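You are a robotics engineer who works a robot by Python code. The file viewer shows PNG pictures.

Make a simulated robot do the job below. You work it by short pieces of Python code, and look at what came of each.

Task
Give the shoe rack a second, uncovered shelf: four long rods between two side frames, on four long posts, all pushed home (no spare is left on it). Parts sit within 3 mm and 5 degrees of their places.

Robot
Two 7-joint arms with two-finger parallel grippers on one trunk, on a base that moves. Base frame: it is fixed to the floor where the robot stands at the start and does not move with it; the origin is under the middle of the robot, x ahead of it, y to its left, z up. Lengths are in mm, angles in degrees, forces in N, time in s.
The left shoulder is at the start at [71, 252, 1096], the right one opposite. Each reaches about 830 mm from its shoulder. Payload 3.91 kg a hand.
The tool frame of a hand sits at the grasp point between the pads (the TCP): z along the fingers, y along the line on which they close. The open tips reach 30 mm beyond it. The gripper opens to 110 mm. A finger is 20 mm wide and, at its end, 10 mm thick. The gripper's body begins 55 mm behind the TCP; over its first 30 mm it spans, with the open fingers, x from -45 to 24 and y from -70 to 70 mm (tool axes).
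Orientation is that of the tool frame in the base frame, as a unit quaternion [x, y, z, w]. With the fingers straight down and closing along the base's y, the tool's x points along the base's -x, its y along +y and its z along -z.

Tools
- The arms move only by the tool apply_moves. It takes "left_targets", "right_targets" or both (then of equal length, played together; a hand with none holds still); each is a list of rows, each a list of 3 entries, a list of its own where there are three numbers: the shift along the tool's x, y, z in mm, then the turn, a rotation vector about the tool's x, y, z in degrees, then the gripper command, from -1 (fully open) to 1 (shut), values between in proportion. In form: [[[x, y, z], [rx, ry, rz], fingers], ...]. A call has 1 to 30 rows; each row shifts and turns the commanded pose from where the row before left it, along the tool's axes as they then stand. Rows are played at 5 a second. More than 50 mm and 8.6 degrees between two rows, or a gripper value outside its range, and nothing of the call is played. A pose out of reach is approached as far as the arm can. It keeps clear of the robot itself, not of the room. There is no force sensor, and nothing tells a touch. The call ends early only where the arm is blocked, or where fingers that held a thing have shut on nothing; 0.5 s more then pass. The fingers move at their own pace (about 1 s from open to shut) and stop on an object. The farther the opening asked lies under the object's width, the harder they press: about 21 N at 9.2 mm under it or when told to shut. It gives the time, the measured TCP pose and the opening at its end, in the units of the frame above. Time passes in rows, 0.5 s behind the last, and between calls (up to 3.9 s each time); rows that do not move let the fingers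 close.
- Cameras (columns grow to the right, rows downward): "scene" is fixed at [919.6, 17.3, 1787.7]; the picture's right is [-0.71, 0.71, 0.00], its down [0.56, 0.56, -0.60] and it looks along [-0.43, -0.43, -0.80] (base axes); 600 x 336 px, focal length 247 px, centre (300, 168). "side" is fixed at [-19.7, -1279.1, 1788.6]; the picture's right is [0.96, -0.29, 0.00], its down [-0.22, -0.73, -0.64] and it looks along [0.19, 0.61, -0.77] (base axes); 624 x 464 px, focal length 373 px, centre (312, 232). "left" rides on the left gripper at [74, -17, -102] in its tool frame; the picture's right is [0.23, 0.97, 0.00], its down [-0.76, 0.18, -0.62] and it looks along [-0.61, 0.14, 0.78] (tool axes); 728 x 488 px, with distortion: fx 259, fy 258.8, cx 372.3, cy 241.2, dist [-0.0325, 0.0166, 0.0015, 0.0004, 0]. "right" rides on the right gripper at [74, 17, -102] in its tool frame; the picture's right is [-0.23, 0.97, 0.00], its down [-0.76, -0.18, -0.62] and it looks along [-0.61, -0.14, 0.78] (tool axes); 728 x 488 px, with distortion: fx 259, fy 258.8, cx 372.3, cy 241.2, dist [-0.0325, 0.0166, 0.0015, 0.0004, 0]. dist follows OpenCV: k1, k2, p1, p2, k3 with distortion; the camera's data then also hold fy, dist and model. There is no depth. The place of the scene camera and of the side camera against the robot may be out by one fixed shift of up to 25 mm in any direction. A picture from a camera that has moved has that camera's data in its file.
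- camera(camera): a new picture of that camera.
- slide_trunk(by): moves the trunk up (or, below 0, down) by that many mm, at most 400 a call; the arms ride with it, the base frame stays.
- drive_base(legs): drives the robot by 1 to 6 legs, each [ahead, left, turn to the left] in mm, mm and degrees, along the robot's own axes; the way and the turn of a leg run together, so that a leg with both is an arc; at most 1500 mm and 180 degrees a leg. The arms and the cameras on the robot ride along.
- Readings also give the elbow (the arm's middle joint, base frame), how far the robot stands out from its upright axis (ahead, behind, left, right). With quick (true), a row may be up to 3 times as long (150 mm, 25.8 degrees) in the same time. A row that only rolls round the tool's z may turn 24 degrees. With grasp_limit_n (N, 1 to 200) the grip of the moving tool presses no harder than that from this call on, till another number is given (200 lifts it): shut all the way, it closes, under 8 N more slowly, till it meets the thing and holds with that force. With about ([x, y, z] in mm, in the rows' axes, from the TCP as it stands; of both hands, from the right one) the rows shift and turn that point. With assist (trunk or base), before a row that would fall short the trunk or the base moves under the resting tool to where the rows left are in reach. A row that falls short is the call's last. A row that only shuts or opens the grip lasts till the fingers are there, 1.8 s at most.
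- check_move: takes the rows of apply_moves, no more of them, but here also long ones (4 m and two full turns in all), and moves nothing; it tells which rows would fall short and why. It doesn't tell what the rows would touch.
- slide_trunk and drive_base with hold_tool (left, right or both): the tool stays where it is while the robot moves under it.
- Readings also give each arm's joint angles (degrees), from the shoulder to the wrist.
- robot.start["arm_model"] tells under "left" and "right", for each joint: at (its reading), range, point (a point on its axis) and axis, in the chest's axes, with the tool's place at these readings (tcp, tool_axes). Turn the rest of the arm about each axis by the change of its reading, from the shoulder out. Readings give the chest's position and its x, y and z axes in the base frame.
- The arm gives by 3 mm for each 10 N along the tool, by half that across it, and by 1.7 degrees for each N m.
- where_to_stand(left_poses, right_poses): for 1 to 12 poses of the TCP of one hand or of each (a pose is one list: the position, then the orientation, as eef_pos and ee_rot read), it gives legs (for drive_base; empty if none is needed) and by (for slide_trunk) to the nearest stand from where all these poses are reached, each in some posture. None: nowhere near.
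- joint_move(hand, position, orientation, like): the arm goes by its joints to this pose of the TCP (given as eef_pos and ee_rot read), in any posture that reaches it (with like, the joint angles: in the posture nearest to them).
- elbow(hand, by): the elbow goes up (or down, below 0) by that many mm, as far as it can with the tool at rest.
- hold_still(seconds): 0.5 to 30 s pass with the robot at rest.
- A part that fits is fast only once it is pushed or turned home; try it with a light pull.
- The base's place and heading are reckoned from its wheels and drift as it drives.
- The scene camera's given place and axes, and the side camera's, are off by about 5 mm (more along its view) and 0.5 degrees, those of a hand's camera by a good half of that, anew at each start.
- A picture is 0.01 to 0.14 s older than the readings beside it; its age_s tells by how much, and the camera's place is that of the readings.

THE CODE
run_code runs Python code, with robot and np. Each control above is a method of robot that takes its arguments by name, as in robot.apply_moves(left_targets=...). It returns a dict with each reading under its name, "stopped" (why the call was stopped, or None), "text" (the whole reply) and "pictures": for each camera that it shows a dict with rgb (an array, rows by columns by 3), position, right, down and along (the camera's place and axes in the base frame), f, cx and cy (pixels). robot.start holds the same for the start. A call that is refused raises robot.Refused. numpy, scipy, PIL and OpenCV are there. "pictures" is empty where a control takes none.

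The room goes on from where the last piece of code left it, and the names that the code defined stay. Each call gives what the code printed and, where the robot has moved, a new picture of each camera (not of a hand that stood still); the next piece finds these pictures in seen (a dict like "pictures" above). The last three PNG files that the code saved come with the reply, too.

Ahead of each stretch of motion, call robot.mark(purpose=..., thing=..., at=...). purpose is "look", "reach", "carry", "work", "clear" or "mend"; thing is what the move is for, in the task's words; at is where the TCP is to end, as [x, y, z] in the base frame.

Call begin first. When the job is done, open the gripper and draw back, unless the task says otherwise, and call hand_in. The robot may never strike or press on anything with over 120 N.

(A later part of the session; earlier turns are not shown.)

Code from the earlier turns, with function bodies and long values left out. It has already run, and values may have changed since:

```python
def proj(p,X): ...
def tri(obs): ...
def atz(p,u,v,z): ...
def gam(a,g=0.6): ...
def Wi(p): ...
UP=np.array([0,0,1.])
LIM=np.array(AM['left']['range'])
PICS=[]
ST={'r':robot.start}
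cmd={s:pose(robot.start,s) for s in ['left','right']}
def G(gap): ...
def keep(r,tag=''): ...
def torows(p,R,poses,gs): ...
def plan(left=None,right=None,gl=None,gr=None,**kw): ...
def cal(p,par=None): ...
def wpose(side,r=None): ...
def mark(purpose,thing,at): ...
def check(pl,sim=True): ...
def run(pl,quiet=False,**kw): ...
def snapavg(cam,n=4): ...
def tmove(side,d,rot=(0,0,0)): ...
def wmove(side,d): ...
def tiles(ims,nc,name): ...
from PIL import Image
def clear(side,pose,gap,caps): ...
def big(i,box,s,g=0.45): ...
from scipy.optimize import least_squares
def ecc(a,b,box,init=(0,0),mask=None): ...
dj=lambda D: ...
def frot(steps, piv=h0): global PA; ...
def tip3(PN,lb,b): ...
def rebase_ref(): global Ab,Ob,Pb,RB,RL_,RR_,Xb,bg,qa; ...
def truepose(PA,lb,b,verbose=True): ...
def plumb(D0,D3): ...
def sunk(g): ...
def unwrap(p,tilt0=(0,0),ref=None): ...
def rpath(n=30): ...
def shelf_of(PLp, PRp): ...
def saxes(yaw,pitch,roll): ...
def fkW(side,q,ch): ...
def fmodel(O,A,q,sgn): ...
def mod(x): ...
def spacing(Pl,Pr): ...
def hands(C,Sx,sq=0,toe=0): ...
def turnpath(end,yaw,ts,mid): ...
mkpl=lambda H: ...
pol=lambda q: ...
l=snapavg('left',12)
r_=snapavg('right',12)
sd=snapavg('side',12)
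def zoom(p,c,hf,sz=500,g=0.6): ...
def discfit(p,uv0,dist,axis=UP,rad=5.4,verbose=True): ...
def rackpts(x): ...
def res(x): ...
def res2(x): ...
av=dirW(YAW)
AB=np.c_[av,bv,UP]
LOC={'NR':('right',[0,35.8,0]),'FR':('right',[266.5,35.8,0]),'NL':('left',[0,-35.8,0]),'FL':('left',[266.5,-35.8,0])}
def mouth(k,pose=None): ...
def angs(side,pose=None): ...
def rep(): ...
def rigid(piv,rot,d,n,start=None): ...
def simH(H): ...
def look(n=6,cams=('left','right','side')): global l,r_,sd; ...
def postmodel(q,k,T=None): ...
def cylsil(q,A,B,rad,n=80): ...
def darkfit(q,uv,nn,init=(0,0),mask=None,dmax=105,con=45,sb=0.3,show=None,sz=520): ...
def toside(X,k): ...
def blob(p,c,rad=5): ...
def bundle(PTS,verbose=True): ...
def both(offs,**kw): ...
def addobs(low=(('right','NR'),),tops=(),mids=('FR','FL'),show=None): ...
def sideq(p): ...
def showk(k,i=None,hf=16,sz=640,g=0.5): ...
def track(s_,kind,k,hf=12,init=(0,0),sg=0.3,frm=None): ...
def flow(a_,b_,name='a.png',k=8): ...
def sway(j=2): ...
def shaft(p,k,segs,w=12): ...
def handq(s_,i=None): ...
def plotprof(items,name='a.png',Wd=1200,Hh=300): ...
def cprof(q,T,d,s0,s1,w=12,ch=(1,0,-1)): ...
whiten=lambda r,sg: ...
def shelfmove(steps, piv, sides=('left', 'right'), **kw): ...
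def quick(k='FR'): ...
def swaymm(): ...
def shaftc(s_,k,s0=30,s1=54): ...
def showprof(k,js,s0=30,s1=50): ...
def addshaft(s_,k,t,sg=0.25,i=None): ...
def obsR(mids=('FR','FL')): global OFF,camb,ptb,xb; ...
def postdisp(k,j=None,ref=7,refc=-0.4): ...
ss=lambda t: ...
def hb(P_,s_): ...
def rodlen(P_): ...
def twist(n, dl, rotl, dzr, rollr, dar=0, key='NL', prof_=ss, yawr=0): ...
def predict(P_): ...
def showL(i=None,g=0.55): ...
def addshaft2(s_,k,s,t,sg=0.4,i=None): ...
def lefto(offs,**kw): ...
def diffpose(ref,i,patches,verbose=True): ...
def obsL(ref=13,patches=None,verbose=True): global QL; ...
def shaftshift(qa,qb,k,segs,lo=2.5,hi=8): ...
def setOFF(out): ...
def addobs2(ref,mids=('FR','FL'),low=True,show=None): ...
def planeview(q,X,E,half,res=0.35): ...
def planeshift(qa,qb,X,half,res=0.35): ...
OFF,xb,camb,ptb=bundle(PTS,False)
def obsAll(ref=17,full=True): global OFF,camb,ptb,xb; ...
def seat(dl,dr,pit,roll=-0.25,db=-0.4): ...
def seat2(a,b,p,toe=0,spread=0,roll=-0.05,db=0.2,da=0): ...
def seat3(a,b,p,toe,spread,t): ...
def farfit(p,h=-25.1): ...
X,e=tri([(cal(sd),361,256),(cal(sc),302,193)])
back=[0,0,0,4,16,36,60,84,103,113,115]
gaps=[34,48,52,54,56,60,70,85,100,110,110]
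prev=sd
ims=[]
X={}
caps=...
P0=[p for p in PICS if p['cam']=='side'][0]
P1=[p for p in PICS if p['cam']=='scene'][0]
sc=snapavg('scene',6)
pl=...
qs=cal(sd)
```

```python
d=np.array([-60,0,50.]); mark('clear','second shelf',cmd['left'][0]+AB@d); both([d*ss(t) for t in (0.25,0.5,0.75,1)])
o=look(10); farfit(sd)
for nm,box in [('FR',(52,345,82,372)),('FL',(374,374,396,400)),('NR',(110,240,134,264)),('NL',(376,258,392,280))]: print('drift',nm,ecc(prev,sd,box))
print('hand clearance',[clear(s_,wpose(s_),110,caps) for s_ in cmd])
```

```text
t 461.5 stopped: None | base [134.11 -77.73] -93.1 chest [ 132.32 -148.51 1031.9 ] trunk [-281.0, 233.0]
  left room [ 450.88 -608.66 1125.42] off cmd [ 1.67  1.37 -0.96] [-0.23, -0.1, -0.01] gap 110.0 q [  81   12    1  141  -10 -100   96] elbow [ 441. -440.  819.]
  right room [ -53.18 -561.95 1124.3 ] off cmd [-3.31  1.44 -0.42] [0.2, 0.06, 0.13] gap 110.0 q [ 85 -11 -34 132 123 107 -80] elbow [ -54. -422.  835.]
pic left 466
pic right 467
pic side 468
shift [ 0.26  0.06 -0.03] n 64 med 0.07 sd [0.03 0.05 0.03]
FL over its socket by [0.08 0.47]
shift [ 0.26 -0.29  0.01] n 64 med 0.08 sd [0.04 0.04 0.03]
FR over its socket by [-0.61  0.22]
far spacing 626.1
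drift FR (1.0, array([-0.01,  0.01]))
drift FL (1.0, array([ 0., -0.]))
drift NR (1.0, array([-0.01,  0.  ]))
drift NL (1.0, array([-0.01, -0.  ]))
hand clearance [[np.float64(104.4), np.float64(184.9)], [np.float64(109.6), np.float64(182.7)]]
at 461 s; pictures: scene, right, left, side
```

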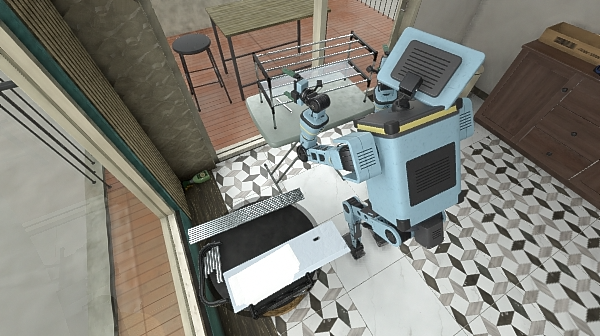

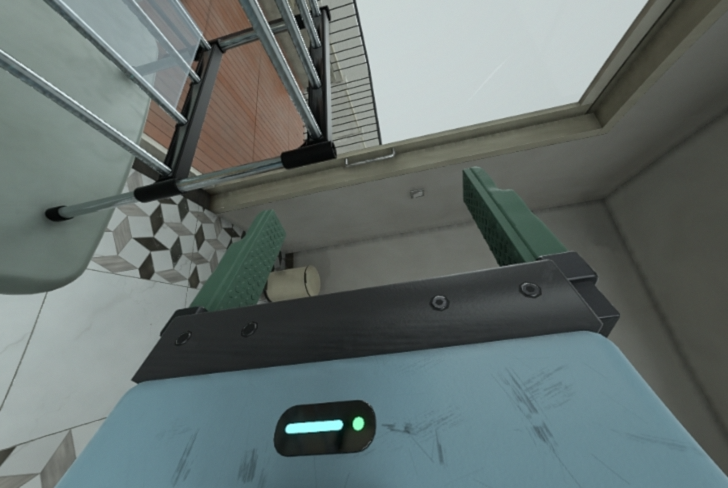

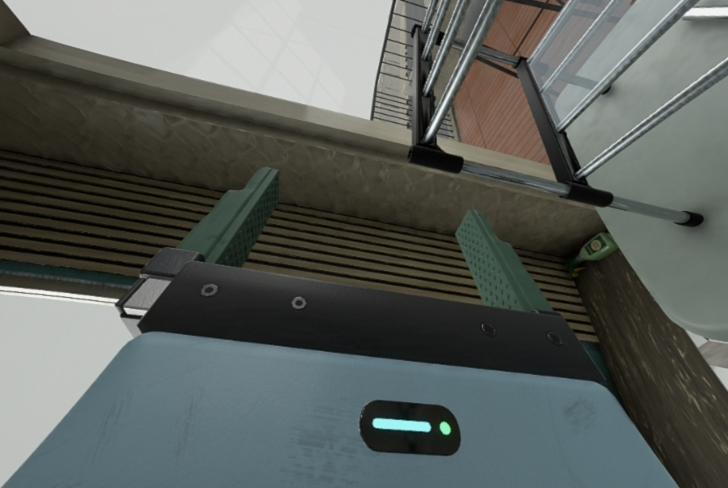

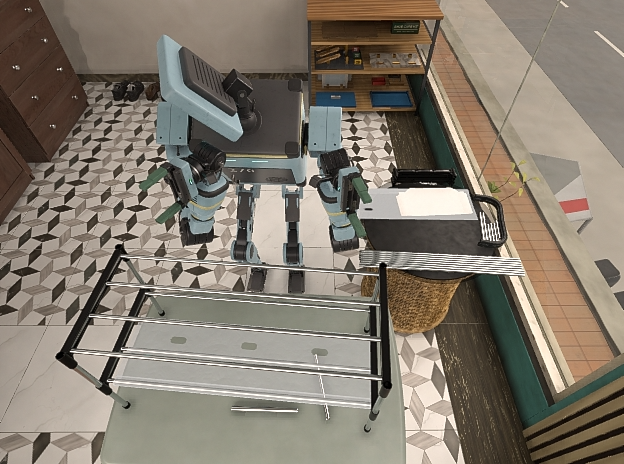

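Request:
hand_in()

```text
Handed in.
```

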